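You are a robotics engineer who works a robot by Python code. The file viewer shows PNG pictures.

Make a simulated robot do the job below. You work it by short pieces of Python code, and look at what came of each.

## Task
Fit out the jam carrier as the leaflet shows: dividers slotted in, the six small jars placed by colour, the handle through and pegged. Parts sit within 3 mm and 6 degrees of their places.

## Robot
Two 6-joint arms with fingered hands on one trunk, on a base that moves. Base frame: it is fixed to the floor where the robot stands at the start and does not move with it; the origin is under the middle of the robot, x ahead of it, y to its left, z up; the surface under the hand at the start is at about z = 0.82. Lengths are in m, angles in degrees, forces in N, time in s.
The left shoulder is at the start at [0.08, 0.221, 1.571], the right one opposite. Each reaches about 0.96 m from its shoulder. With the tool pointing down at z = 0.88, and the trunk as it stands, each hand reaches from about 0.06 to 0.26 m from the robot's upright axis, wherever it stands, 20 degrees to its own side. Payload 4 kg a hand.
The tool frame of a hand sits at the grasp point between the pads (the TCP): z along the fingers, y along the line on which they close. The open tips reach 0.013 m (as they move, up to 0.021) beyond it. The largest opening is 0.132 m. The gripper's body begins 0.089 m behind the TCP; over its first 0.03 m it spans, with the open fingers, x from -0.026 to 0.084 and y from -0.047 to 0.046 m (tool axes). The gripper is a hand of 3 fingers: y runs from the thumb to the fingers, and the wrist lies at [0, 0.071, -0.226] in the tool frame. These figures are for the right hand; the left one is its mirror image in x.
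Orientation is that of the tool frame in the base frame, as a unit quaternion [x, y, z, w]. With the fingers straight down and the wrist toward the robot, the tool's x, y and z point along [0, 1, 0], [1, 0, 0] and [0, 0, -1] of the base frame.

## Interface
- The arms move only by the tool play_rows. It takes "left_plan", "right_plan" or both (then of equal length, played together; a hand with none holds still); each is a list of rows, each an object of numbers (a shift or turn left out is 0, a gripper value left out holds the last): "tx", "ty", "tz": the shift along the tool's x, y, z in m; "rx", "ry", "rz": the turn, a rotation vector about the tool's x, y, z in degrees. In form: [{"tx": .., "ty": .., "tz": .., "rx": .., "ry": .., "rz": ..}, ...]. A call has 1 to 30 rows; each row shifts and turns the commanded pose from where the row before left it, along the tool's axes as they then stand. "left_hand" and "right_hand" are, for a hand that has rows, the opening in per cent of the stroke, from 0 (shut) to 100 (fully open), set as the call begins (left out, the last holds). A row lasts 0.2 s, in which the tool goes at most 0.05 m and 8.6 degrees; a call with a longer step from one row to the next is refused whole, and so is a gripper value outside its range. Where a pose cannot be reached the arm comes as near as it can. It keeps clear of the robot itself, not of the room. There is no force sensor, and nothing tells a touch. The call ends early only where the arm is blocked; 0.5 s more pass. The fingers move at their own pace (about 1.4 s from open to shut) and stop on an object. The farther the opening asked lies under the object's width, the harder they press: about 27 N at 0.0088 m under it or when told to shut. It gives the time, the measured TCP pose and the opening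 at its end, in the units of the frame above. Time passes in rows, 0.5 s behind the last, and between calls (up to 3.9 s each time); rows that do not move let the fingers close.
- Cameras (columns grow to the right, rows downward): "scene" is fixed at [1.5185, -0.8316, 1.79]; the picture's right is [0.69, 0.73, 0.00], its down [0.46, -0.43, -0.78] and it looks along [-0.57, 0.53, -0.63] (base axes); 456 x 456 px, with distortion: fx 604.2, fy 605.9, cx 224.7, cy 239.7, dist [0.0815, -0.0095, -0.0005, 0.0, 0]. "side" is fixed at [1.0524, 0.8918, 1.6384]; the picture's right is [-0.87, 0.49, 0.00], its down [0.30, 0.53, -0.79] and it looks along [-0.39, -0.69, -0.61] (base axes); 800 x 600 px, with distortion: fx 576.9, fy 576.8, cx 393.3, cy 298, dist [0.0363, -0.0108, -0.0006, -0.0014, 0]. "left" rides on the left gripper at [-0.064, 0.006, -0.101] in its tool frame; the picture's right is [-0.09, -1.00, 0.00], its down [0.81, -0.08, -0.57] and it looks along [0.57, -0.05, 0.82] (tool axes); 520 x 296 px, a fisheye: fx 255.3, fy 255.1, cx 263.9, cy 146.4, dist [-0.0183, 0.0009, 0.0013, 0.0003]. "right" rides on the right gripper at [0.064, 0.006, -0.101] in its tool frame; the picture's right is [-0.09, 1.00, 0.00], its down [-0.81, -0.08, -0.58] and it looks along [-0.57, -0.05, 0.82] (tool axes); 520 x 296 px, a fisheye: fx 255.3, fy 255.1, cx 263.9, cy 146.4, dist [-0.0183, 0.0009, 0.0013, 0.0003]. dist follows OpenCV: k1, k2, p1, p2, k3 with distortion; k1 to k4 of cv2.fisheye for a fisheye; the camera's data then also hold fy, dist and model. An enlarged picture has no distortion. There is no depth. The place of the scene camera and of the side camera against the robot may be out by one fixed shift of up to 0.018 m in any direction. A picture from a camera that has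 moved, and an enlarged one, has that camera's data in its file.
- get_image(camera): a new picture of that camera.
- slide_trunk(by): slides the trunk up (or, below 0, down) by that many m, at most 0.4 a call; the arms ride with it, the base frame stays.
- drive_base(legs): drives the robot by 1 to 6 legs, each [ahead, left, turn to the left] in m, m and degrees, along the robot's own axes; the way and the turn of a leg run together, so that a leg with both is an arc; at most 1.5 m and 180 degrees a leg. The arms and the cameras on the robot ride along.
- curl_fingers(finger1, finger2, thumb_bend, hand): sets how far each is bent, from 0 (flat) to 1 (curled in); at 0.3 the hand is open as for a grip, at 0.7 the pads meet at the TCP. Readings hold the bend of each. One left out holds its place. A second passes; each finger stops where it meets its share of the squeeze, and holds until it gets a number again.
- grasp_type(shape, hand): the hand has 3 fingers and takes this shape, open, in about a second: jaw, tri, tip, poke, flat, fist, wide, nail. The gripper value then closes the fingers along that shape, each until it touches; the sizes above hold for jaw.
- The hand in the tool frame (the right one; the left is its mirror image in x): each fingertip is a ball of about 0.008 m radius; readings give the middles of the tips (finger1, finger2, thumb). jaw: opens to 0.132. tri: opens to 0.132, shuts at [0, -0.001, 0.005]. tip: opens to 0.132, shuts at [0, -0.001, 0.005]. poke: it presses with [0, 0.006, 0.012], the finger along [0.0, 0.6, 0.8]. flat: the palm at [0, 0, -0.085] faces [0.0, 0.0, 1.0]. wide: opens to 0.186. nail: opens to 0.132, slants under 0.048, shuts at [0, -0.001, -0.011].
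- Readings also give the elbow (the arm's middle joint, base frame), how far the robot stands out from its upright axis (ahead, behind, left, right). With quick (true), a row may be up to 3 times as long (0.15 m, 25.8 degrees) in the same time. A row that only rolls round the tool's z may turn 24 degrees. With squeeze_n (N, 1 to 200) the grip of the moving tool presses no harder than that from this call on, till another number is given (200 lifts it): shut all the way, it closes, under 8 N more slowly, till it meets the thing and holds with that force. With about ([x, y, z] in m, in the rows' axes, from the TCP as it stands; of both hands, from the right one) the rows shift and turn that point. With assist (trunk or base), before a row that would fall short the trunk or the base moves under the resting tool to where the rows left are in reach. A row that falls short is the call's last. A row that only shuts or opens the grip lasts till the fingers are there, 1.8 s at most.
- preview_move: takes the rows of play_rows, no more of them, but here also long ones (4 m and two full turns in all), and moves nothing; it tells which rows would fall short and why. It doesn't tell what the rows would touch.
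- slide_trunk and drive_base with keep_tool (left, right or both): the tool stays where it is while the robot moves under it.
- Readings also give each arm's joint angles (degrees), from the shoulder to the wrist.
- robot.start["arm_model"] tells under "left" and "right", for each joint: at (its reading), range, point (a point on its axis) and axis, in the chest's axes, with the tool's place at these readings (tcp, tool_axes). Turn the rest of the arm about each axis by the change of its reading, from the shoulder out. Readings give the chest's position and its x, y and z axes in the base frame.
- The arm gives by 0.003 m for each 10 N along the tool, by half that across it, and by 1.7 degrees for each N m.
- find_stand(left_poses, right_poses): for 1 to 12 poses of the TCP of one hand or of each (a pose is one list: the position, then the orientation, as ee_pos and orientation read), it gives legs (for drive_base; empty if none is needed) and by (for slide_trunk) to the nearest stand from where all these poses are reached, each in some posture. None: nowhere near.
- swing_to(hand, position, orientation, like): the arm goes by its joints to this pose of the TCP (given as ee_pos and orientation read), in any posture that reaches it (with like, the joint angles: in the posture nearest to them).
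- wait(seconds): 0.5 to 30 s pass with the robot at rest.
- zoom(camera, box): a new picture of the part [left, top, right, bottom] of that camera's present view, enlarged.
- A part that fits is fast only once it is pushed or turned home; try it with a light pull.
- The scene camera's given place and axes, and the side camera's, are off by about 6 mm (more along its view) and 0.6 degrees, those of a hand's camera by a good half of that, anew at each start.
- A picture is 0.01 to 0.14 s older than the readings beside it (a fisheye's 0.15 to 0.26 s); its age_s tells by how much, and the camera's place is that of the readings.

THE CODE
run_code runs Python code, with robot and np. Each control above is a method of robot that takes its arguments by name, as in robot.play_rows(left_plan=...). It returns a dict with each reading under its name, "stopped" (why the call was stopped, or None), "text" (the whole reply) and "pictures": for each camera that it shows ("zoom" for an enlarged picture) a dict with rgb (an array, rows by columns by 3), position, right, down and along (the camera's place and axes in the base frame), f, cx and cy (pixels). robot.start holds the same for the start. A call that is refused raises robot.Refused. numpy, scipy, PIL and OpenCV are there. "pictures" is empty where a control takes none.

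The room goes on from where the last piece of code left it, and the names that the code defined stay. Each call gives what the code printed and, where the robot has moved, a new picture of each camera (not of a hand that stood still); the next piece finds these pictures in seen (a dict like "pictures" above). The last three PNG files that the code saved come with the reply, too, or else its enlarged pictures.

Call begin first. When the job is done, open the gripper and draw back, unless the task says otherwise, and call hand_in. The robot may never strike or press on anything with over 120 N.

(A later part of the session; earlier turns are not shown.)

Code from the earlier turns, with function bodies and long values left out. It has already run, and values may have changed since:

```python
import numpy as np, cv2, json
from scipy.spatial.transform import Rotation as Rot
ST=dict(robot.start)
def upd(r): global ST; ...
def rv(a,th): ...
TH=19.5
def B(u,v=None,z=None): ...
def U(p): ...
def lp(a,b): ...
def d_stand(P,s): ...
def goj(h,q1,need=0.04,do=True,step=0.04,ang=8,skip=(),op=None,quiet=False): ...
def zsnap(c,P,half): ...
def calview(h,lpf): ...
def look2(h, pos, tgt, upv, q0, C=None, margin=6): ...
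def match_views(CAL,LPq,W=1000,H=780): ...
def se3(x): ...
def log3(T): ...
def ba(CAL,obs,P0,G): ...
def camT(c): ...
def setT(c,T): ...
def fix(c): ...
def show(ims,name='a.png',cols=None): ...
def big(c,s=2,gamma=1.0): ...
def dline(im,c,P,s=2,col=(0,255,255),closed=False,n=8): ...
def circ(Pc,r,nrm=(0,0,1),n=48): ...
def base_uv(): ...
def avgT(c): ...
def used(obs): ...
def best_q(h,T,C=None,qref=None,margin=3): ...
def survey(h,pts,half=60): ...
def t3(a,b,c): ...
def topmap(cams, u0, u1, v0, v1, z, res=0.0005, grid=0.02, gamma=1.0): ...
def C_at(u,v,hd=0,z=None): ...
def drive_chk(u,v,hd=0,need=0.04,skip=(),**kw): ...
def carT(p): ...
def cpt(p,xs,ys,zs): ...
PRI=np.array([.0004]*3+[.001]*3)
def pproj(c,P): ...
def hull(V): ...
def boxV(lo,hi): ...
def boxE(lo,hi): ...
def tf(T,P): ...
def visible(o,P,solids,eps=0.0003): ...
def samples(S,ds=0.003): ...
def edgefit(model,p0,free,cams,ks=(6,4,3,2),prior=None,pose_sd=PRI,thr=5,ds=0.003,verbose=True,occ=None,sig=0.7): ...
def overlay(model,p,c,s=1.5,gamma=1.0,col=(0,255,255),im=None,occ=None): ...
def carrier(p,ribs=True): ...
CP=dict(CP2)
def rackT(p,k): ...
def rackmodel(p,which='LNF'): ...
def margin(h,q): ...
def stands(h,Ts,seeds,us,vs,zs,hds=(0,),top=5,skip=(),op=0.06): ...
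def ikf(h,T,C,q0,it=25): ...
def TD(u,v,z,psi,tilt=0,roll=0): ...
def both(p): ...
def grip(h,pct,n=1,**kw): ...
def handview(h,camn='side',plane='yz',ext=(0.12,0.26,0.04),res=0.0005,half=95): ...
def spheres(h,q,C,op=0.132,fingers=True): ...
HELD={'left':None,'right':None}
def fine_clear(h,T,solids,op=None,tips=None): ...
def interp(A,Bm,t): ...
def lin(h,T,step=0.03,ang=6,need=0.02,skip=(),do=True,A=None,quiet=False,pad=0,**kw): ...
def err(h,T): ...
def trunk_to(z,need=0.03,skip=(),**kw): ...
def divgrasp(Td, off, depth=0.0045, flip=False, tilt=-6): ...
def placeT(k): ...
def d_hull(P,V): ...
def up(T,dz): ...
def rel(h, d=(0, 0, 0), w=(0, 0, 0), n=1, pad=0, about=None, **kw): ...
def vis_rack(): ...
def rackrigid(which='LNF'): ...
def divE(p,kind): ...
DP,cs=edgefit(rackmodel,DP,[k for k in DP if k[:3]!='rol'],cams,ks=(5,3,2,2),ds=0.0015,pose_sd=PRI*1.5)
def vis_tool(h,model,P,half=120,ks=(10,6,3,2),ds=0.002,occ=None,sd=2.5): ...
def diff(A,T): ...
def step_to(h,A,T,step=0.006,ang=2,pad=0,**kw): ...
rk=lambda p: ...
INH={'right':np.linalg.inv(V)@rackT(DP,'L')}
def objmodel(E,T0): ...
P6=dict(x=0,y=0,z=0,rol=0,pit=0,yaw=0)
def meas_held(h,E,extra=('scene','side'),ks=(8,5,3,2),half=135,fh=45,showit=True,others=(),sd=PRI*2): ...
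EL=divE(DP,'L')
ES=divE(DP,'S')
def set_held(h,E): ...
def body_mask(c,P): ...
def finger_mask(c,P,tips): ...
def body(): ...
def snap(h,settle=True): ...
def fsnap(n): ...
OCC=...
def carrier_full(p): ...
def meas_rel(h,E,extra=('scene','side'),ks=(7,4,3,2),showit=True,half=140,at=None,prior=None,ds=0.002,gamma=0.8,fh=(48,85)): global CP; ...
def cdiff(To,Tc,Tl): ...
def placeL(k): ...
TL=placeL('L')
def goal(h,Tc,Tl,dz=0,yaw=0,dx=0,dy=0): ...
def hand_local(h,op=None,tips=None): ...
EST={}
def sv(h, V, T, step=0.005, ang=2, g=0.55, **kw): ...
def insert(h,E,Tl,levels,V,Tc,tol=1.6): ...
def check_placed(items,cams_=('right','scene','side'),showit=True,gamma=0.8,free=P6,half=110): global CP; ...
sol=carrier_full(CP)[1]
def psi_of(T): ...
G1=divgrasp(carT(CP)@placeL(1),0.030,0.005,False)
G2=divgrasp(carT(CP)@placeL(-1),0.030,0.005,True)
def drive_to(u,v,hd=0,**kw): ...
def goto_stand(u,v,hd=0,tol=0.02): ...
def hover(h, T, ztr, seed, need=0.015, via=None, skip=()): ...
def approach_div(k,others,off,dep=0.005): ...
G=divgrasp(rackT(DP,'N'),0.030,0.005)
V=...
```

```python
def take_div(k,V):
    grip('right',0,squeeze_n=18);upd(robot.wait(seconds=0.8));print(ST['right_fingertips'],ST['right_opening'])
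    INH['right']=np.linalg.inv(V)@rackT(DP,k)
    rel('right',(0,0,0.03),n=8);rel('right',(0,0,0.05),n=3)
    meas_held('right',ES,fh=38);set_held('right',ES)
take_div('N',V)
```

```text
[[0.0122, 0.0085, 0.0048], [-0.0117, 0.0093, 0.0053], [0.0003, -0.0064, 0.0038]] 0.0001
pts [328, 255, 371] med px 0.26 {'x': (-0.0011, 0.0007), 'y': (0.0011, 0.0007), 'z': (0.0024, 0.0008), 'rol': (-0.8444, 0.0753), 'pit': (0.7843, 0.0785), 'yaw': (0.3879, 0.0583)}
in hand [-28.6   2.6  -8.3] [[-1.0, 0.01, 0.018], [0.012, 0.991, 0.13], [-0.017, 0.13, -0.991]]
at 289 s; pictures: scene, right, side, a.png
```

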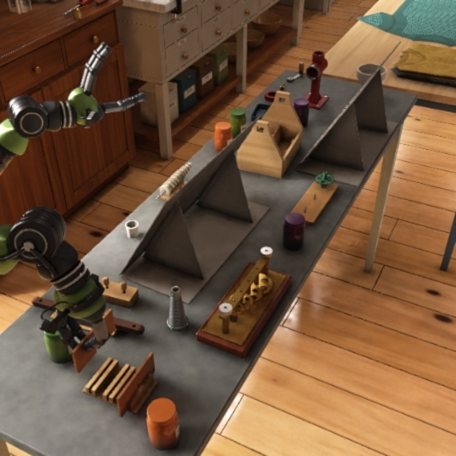

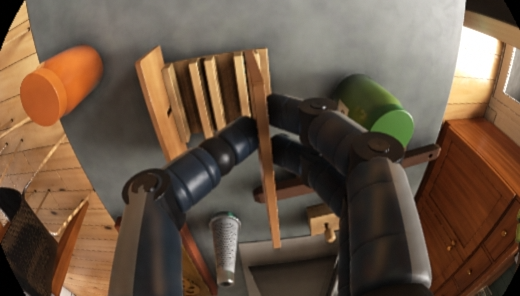

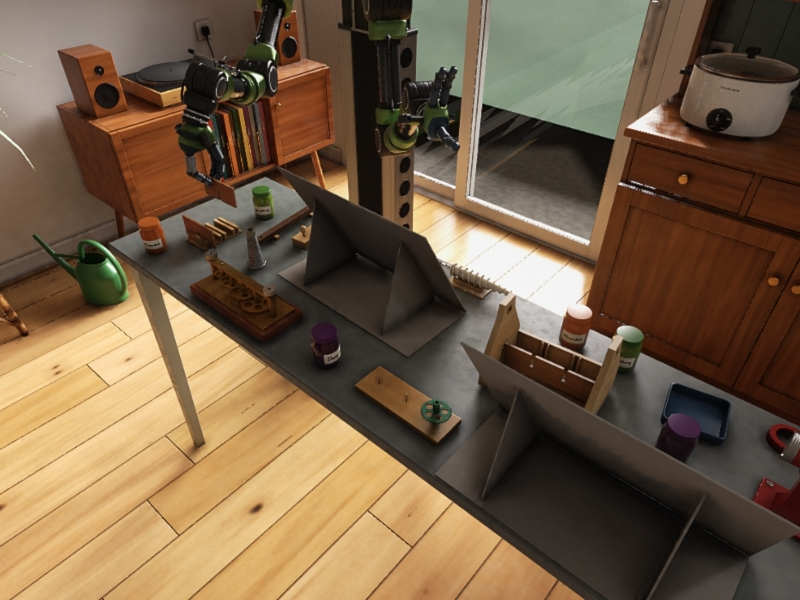

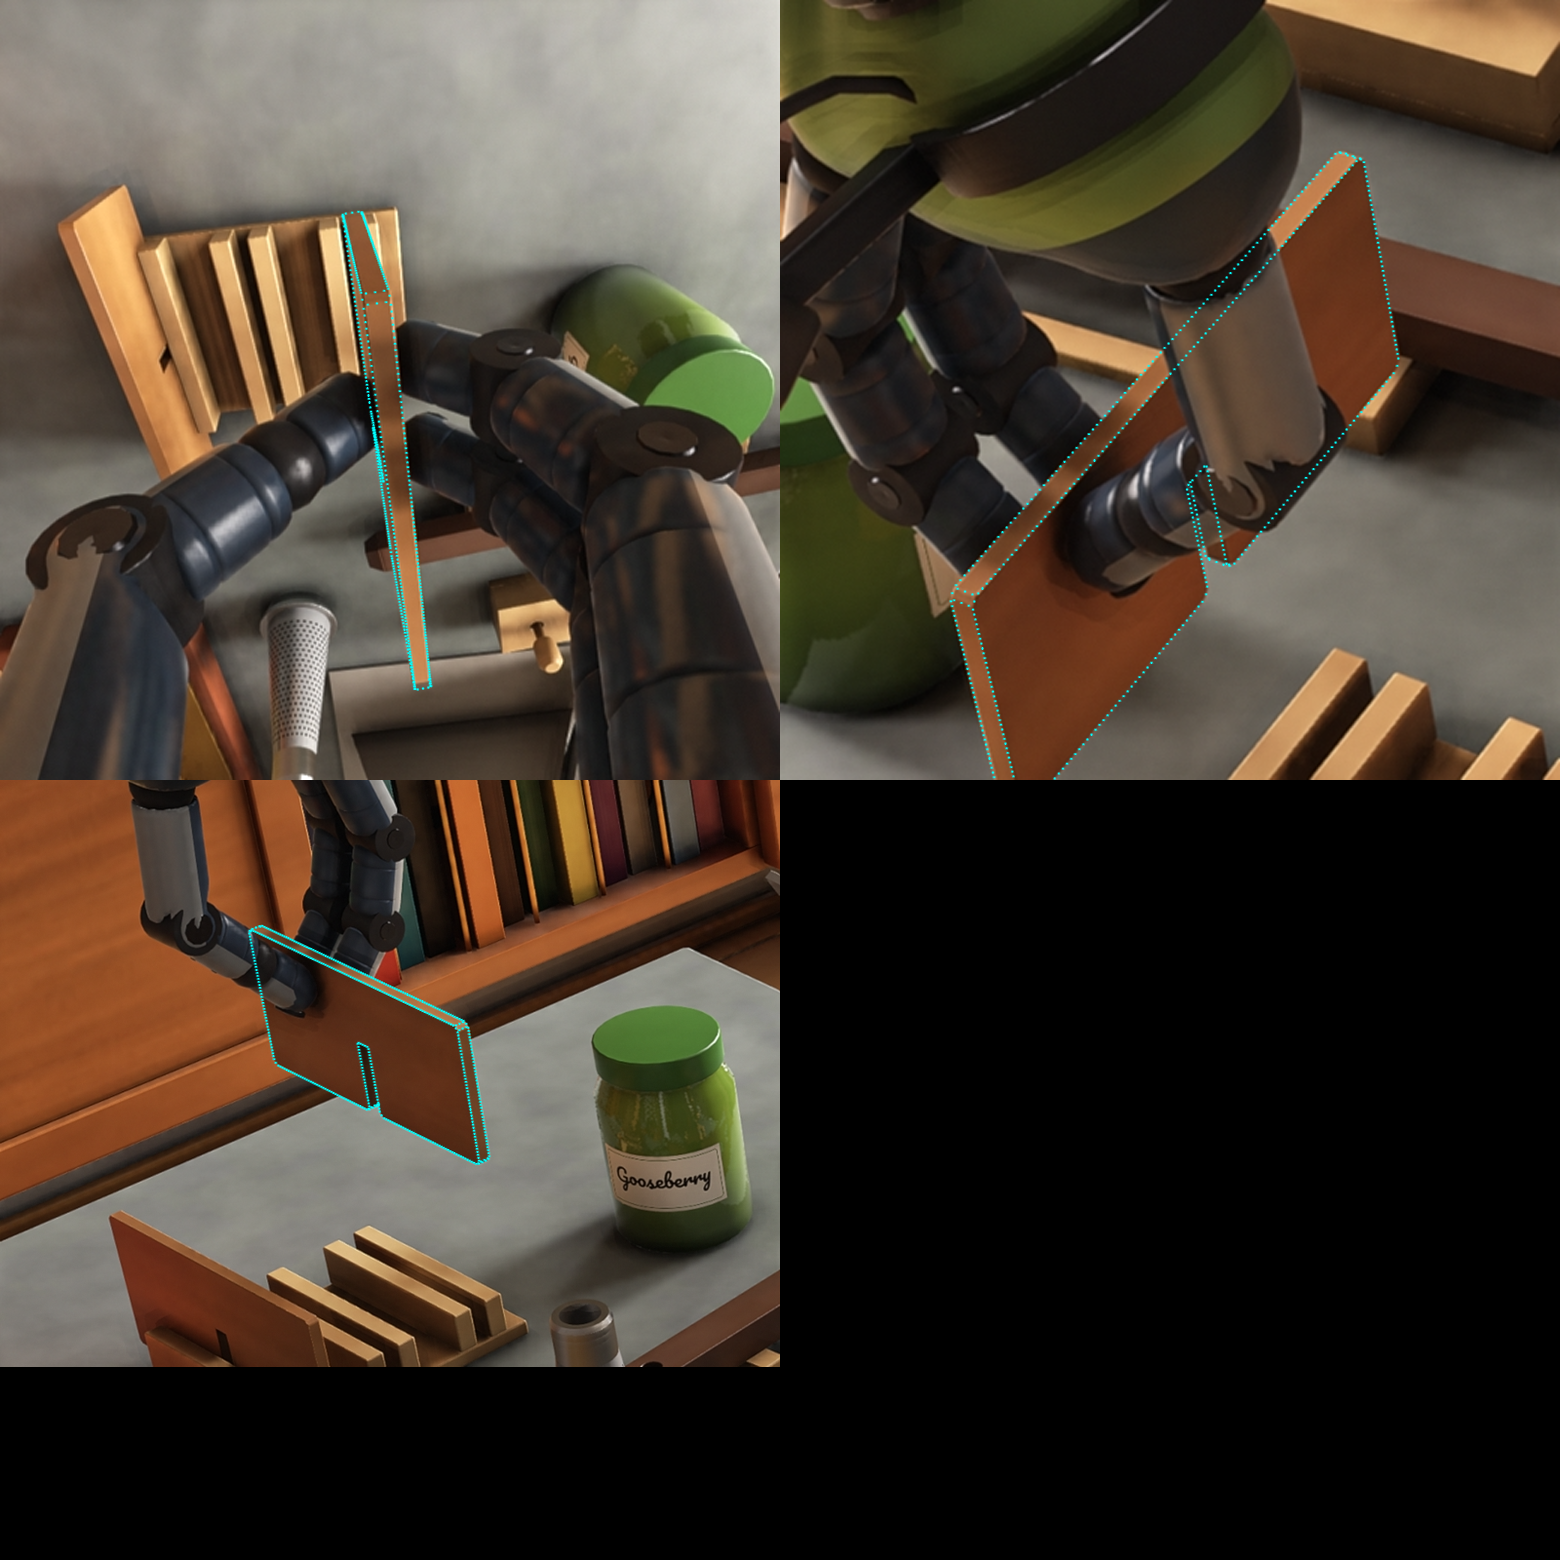

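```python
rel('right',(0,0,0.04),n=2);trunk_to(1.58)
T1=placeL(1)
if goto_stand(-0.08,0.77):
    ok=hover('right',goal('right',carT(CP),T1,0.19),1.47,(30,31,0,78,-27,-87,-131))
    if ok:
        EST['right']=None
        V,To,Tc=meas_rel('right',ES,showit=False);print(cdiff(To,Tc,T1))
        print([fine_clear('right',goal('right',Tc,T1,dz),carrier_full(CP)[1],0.0)[0] for dz in(0.12,0.09,0.06,0.03,0)])
        sv('right',V,goal('right',Tc,T1,0.13),0.012)
        V,To,Tc=meas_rel('right',ES);print(cdiff(To,Tc,T1))
```

```text
trunk 1.5743 clear 0.054
drive clear (np.float64(0.13224068618596146), 'stand1', np.int64(101), 'right', np.float64(0.358974358974359))
base [-0.0632  0.7769  0.    ]
hover q [  30.   33.    0.   84.  -26.  -96. -132.] 0.0001
trunk 1.4705 clear 0.025
carrier moved [-0.7  0.3] 0.03 | slip in hand [ 1.3 -1.3 -2.9] [ 2.3  0.1 -0.4]
(array([  5.5,  -4.7, 183.3]), array([ 2.47,  0.03, -0.37]))
[0.0237, 0.0165, 0.0141, 0.012, 0.007]
carrier moved [ 0.3 -0.6] 0.01 | slip in hand [ 0.1  0.  -0.4] [0.5 0.5 0.1]
(array([ -0.5,   1.2, 130.1]), array([0.77, 0.53, 0.18]))
at 313 s; pictures: scene, right, left, side, a.png
```

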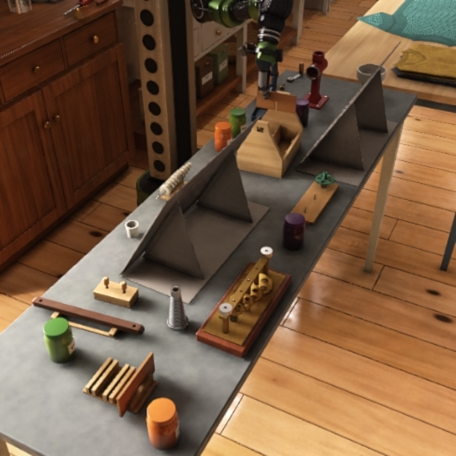

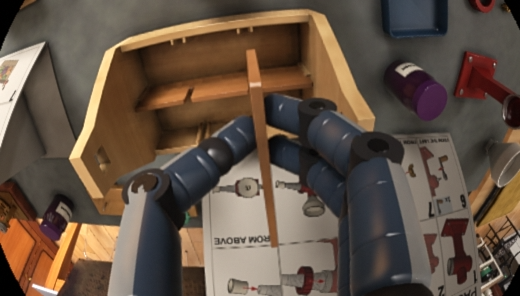

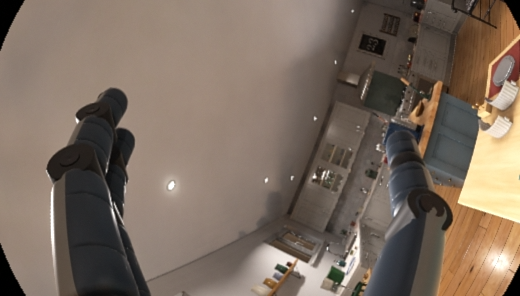

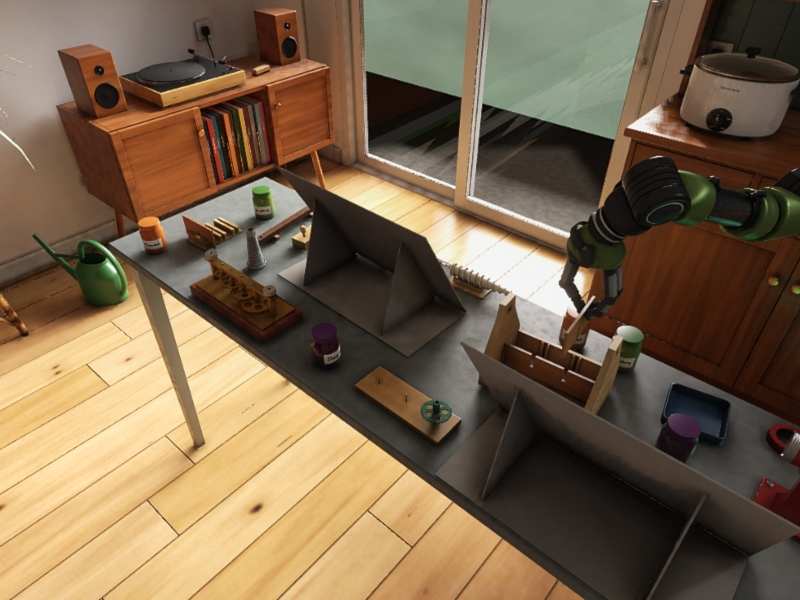

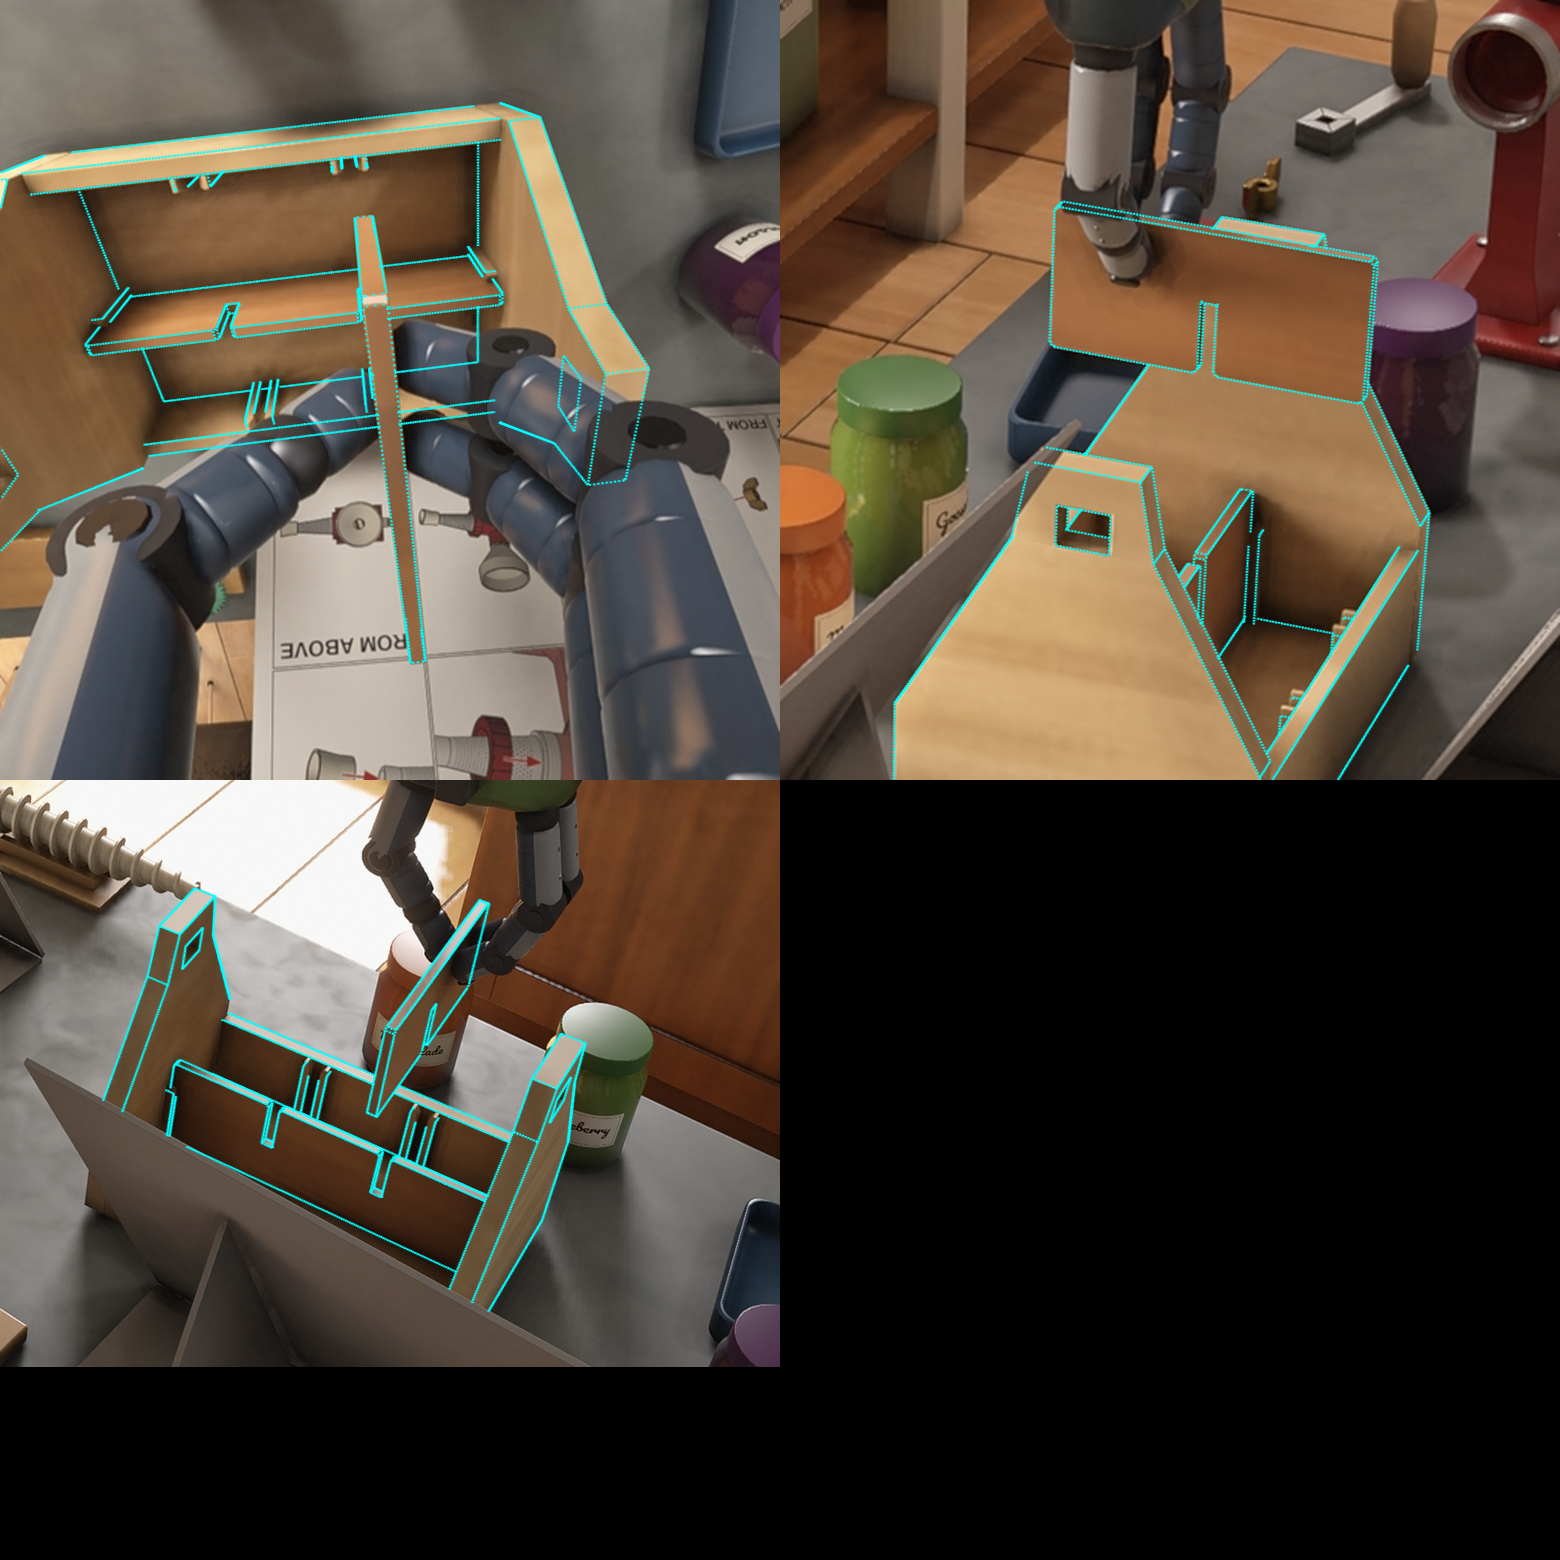

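```python
for dz,st in((0.075,0.008),(0.060,0.004),(0.048,0.003),(0.045,0.002)):
    sv('right',V,goal('right',Tc,T1,dz),st)
    V,To,Tc=meas_rel('right',ES,showit=(dz==0.045));print(cdiff(To,Tc,T1))
```

```text
carrier moved [0.2 0.7] -0.07 | slip in hand [-0.6 -0.1  0.2] [-0.4 -1.2 -0.2]
(array([-1.6,  0.3, 75.8]), array([-0.41, -0.78, -0.48]))
carrier moved [-0.2  0. ] 0.01 | slip in hand [ 0.1 -0.1  0.3] [ 0.1 -0.1 -0. ]
(array([ 0.8, -0.6, 59.1]), array([-0.08, -0.12,  0.14]))
carrier moved [-0.5 -0.5] 0.02 | slip in hand [ 0.  -0.  -0.1] [0.4 0.3 0.2]
(array([-0.1,  0.7, 48.2]), array([0.34, 0.19, 0.3 ]))
carrier moved [0.4 0.1] -0.0 | slip in hand [ 0.  -0.1 -0.1] [0.2 0.2 0. ]
(array([-0.2,  0.2, 44.6]), array([ 0.09,  0.23, -0.12]))
at 320 s; pictures: scene, right, side, a.png
```

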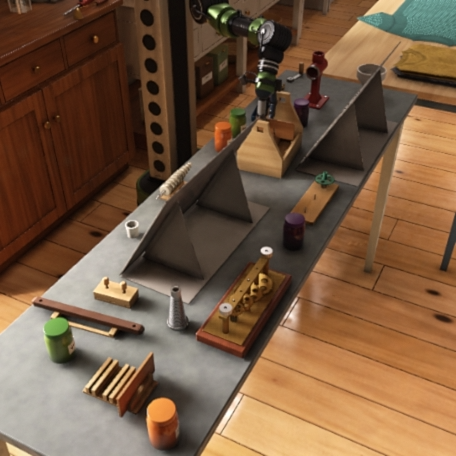

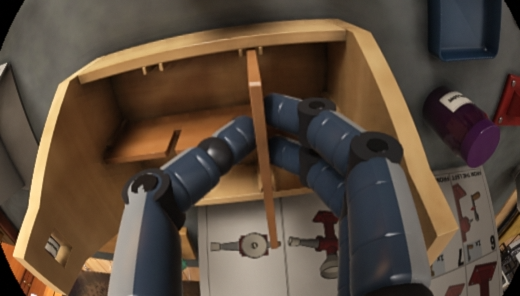

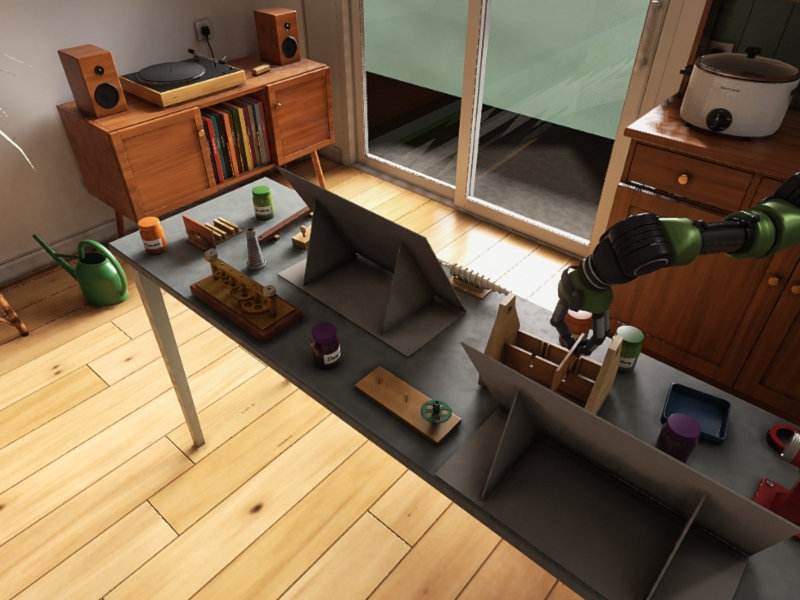

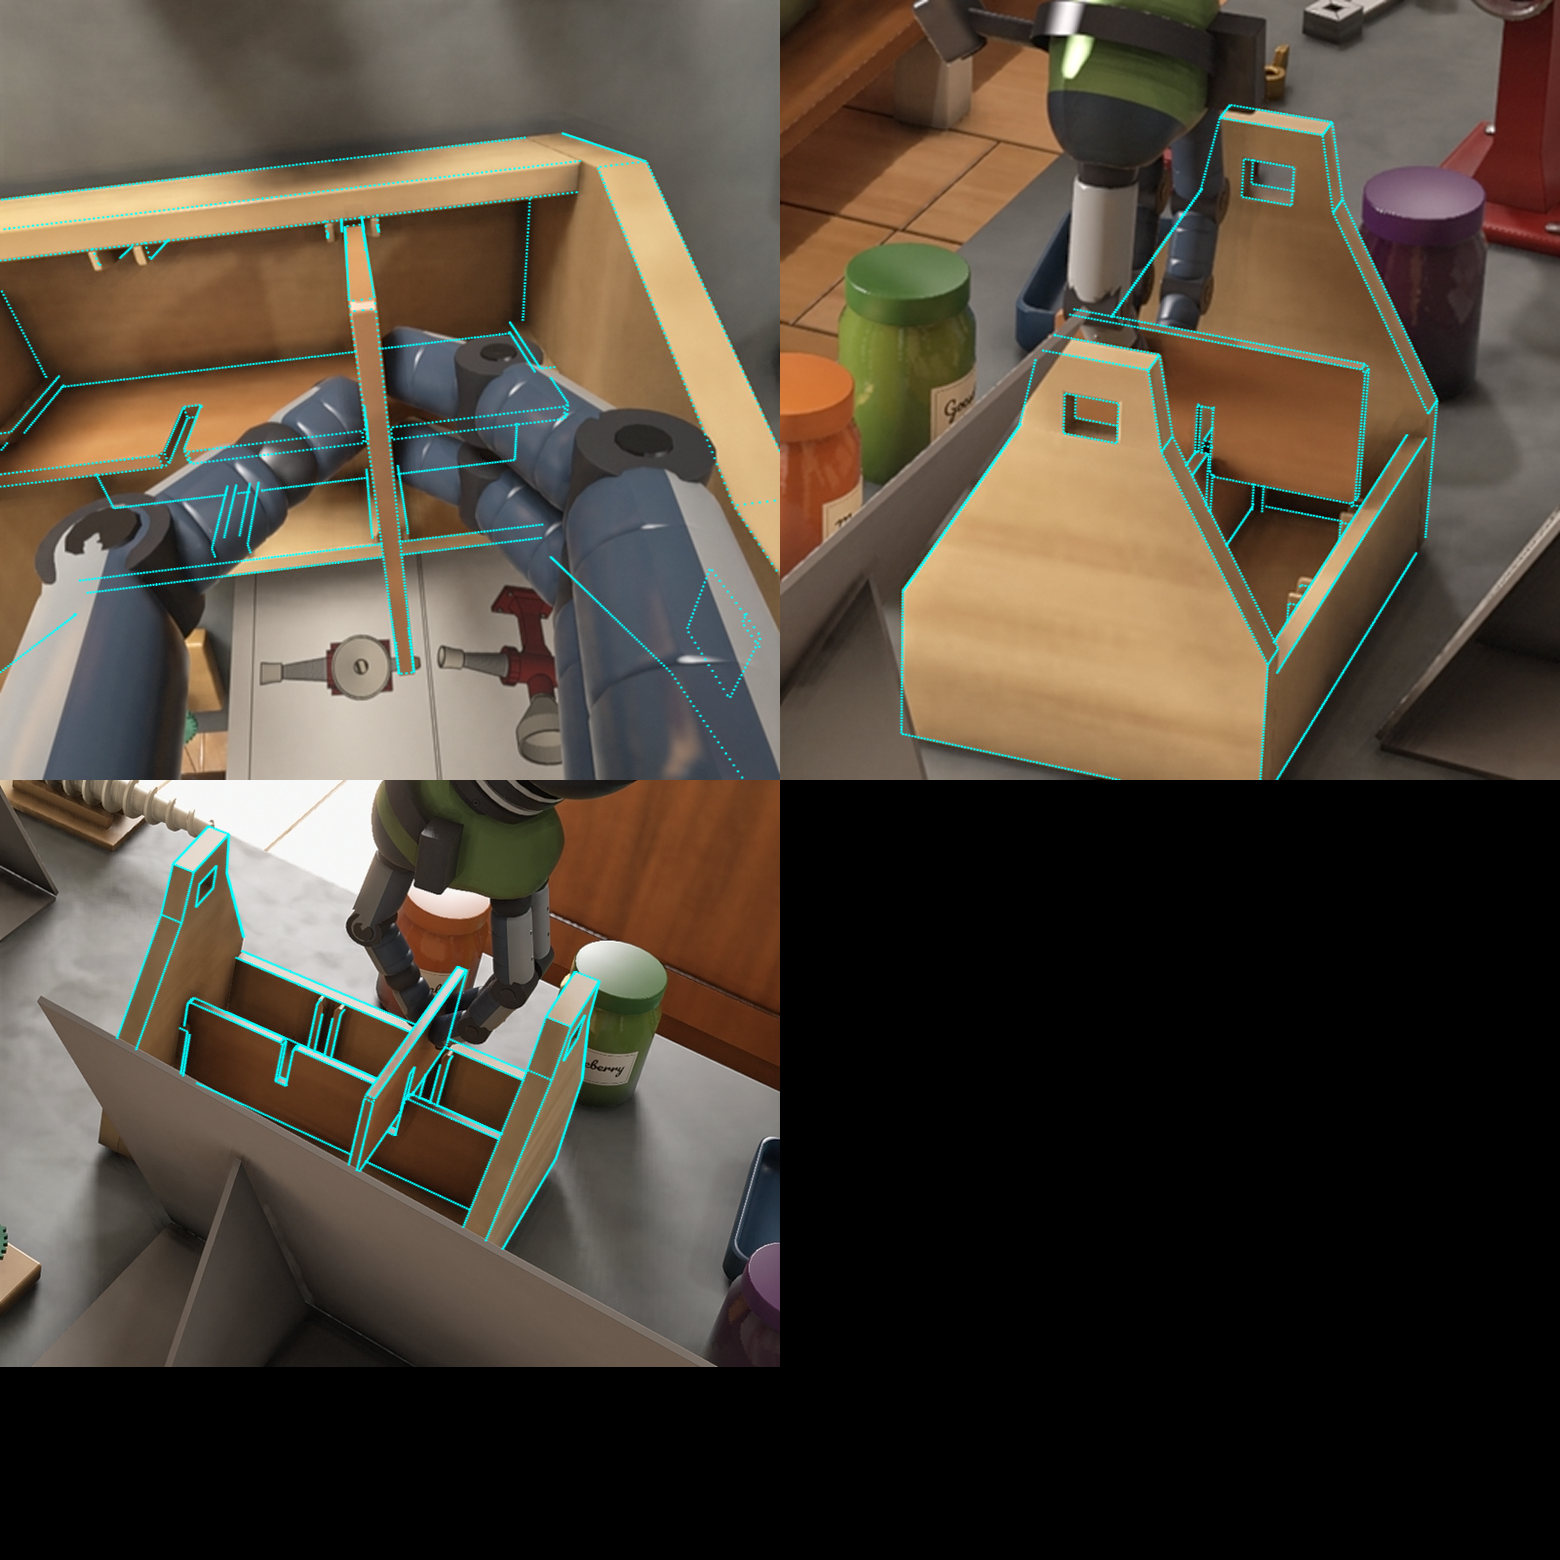

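```python
V,To,Tc=insert('right',ES,T1,(0.039,0.032,0.023,0.012,0.004,0.0003),V,Tc)
```

```text
carrier moved [-0.3  0.2] -0.0 | slip in hand [0.1 0.  0. ] [-0. -0.  0.]
0.039 (array([ 0.6,  0. , 39.4]), array([ 0.08,  0.21, -0.12]))
carrier moved [ 0.7 -0.3] 0.0 | slip in hand [-0.  -0.   0.1] [ 0.1 -0.  -0. ]
0.032 (array([-0.6, -0.4, 32. ]), array([ 0.17,  0.19, -0.16]))
carrier moved [0.1 0.3] -0.03 | slip in hand [ 0.1  0.3 -0.1] [-0.   0.5  0.3]
0.023 (array([ 0.6,  0.4, 23. ]), array([0.01, 0.07, 0.17]))
carrier moved [-0.8 -0.6] 0.04 | slip in hand [ 0.   0.1 -0.1] [-1.9 -0.2 -0.2]
0.012 (array([ 0. ,  1.3, 11.4]), array([-1.94, -0.05, -0.1 ]))
stop: check
at 327 s; pictures: scene, right, side, a.png
```

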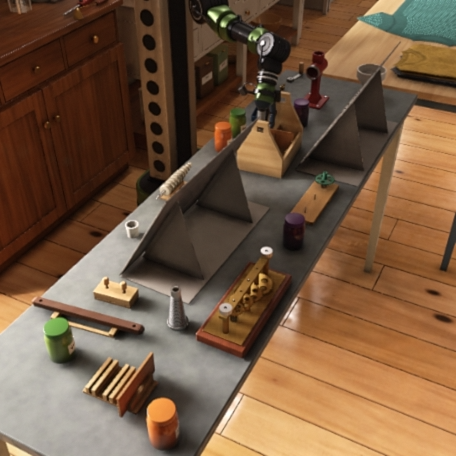

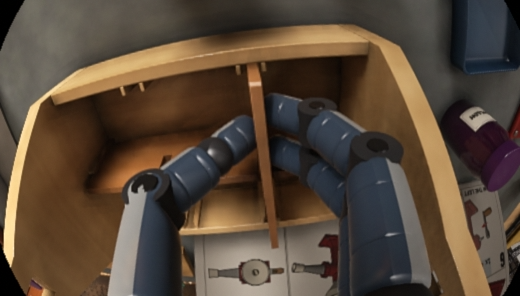

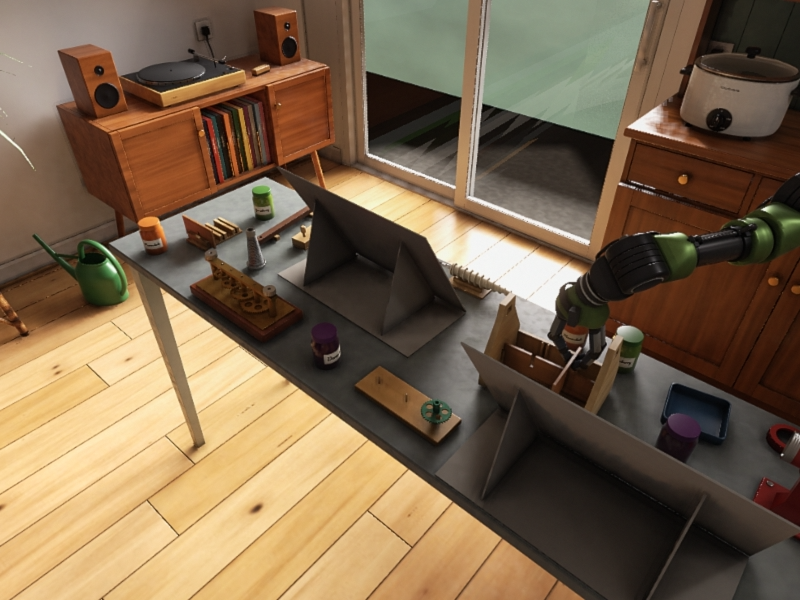

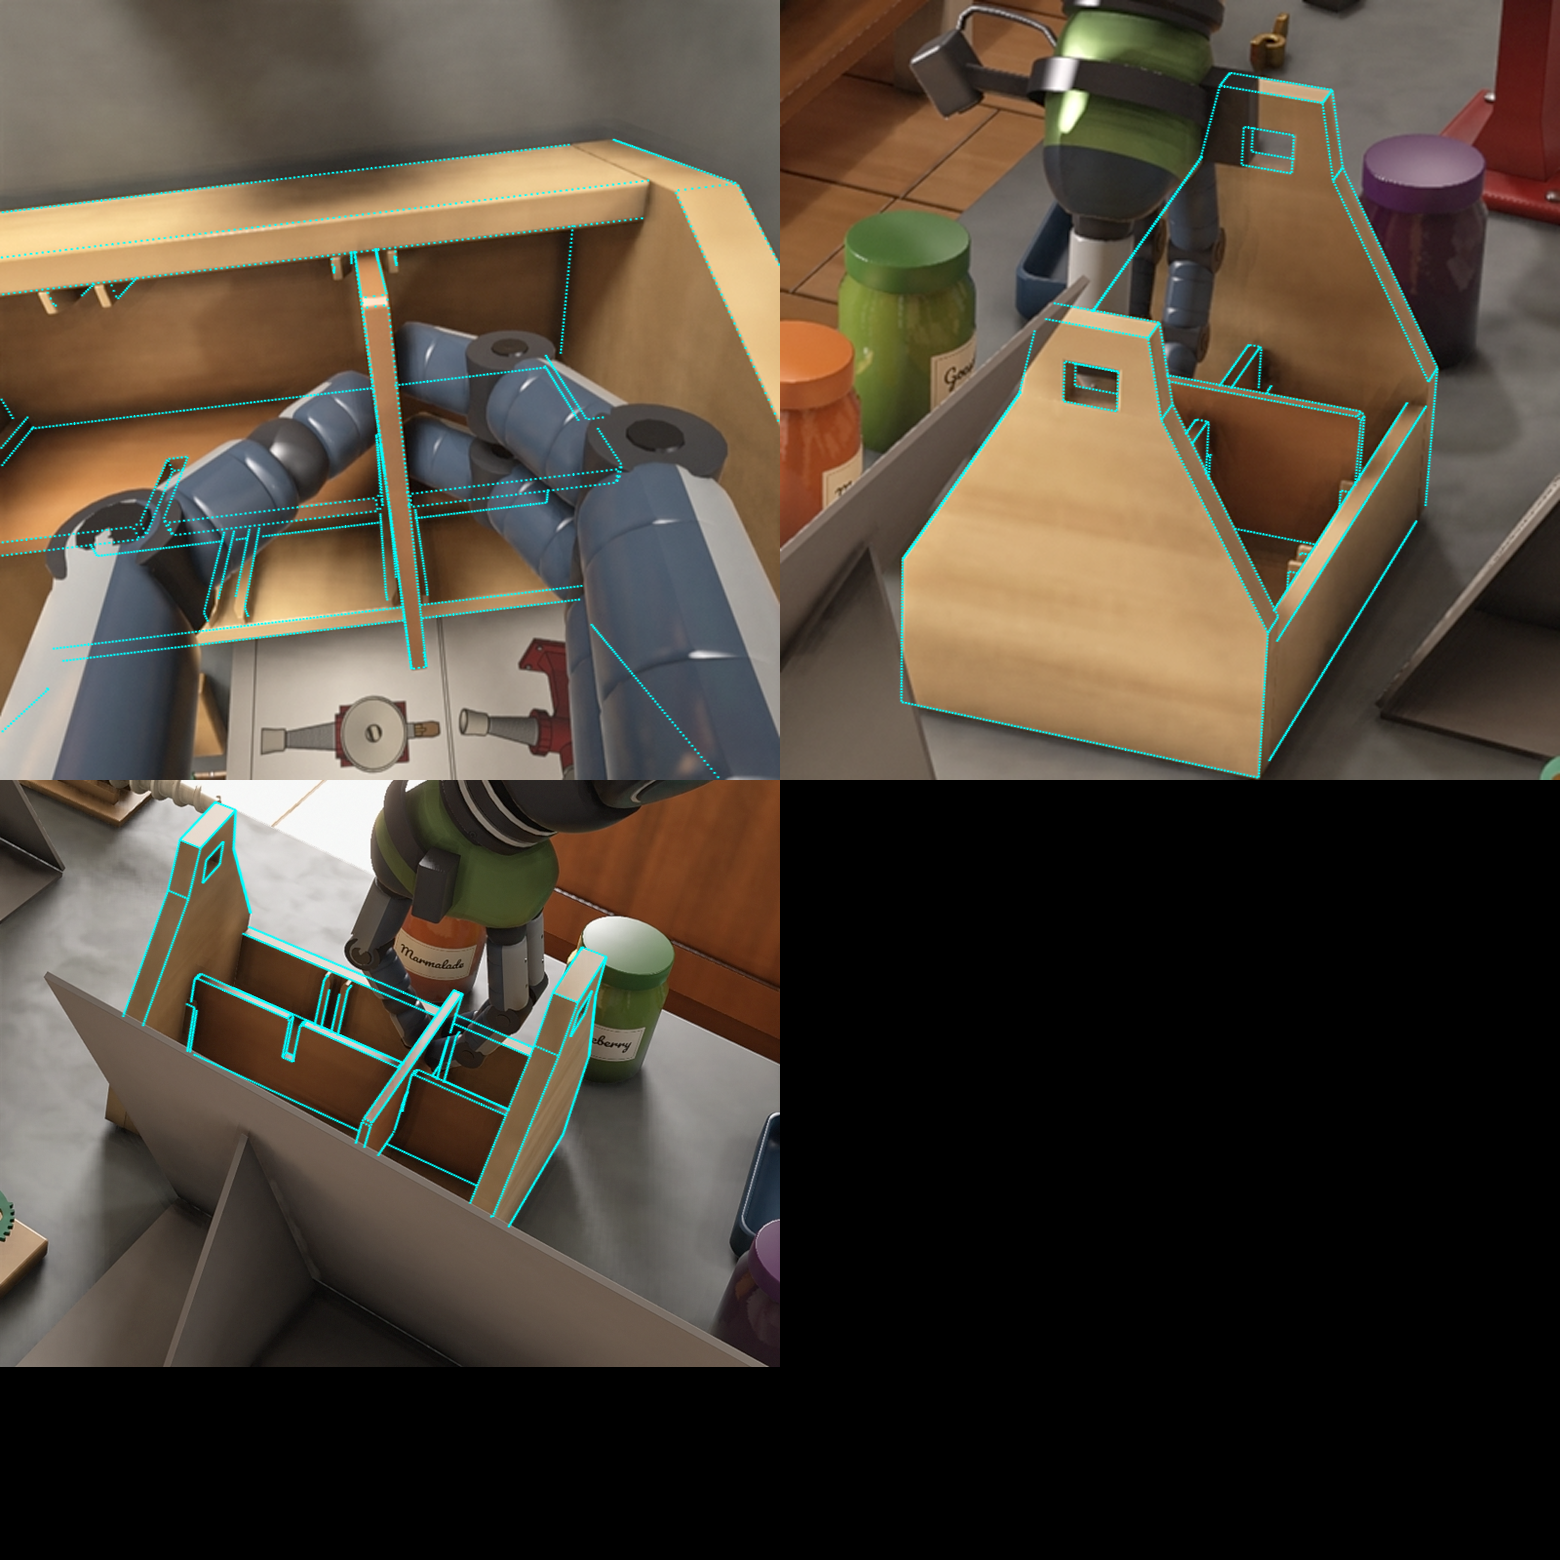

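```python
def crel(h,d,n=1): return rel(h,U(carT(CP)[:3,:3]@np.array(d,float)),n=n)
EST['right']=None
crel('right',(0,-0.0008,-0.005),3)
V,To,Tc=meas_rel('right',ES,showit=False);d=cdiff(To,Tc,T1);print(d)
crel('right',(-d[0][0]*0.5e-3,-d[0][1]*0.5e-3,-d[0][2]*1e-3),3)
V,To,Tc=meas_rel('right',ES);d=cdiff(To,Tc,T1);print(d)
```

```text
carrier moved [ 0.  -0.2] 0.0 | slip in hand [ 0.  -0.1  0.1] [-0.3  0.1  0.2]
(array([ 0.3, -0.4,  6.6]), array([-2.09,  0.01,  0.09]))
carrier moved [0.4 0.5] -0.0 | slip in hand [-0.1  0.   0.1] [ 0.2  0.2 -0.2]
(array([-0.5, -0.6,  0. ]), array([-1.89,  0.28, -0.07]))
at 330 s; pictures: scene, right, side, a.png
```

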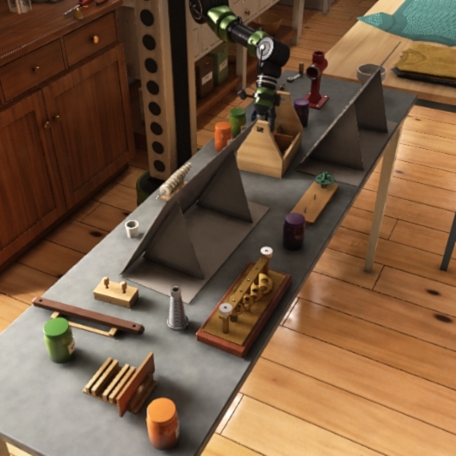

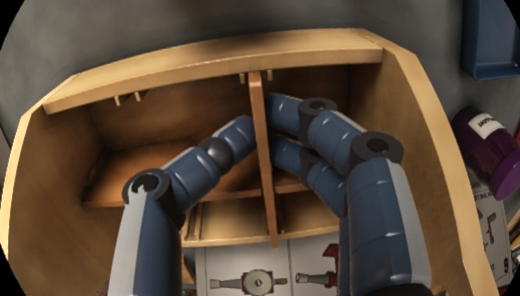

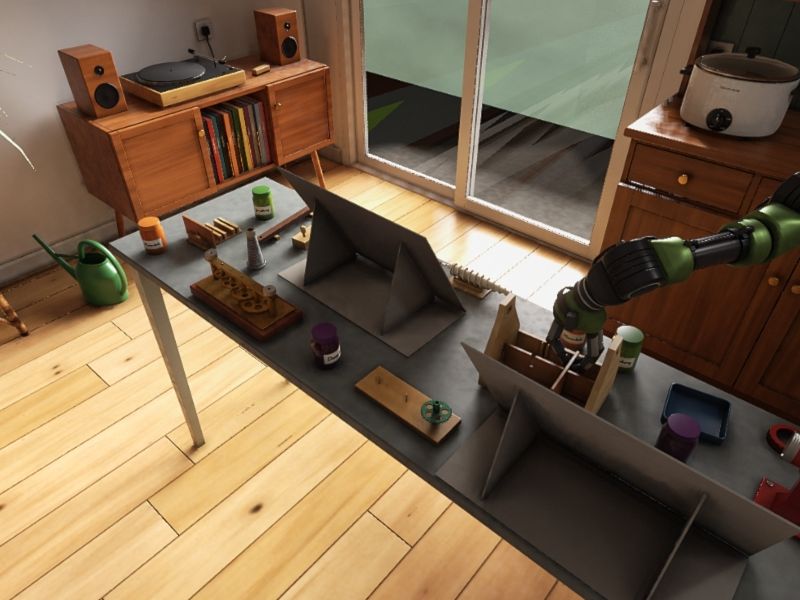

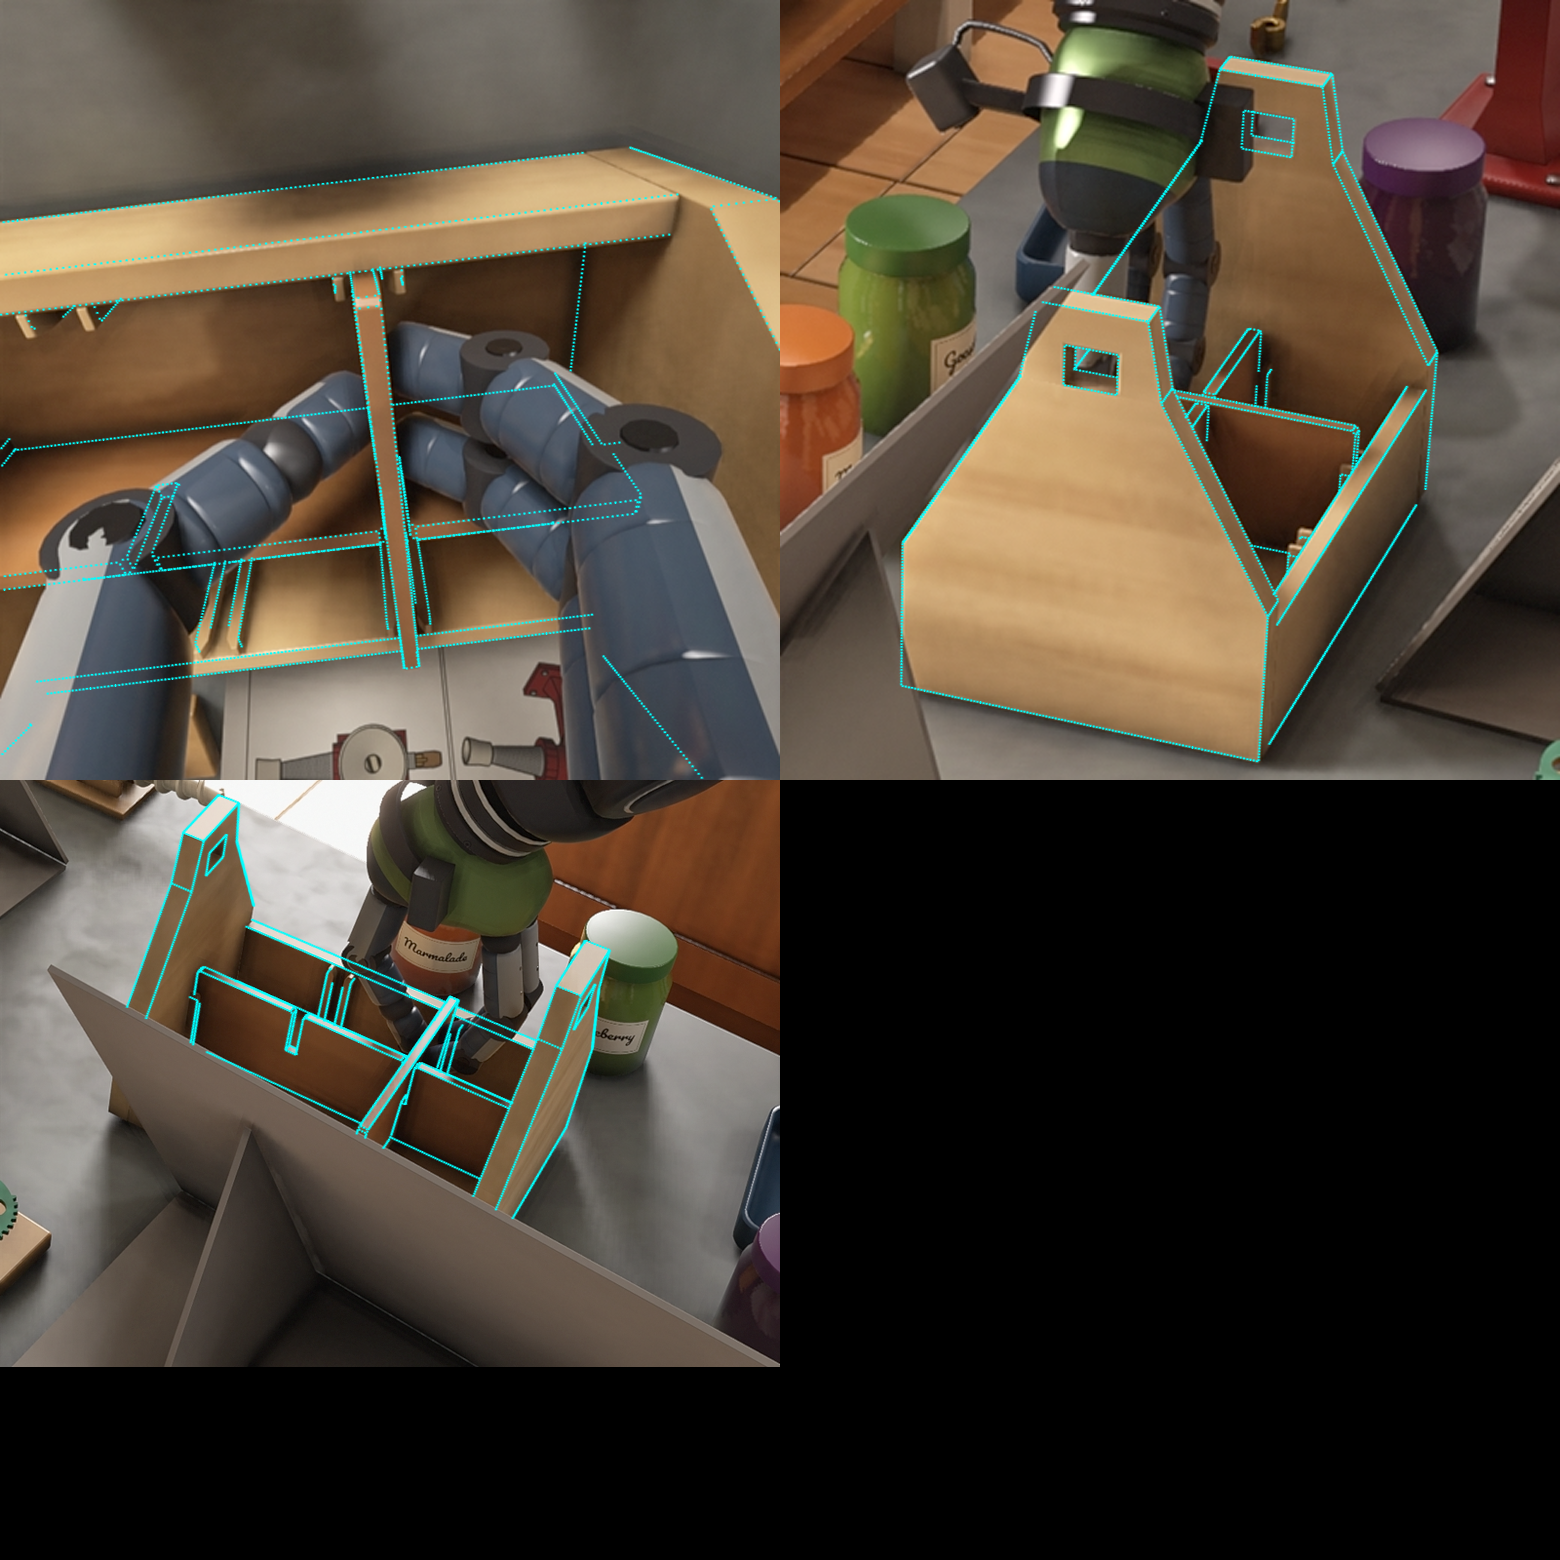

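```python
def release_div():
    rel('right',(0,0,-0.0005));grip('right',10);upd(robot.wait(seconds=0.5));HELD['right']=None;EST['right']=None
    rel('right',(0,0,0.025),n=5);rel('right',(0,0,0.135),n=6)
release_div()
p=check_placed([(ES,T1)])
```

```text
carrier 0.5315 0.2086 5.05
 item 0 {'x': -0.5, 'y': -0.4, 'z': -0.1, 'rol': 0.5, 'pit': 0.0, 'yaw': 0.1}
at 336 s; pictures: scene, right, side, a.png
```

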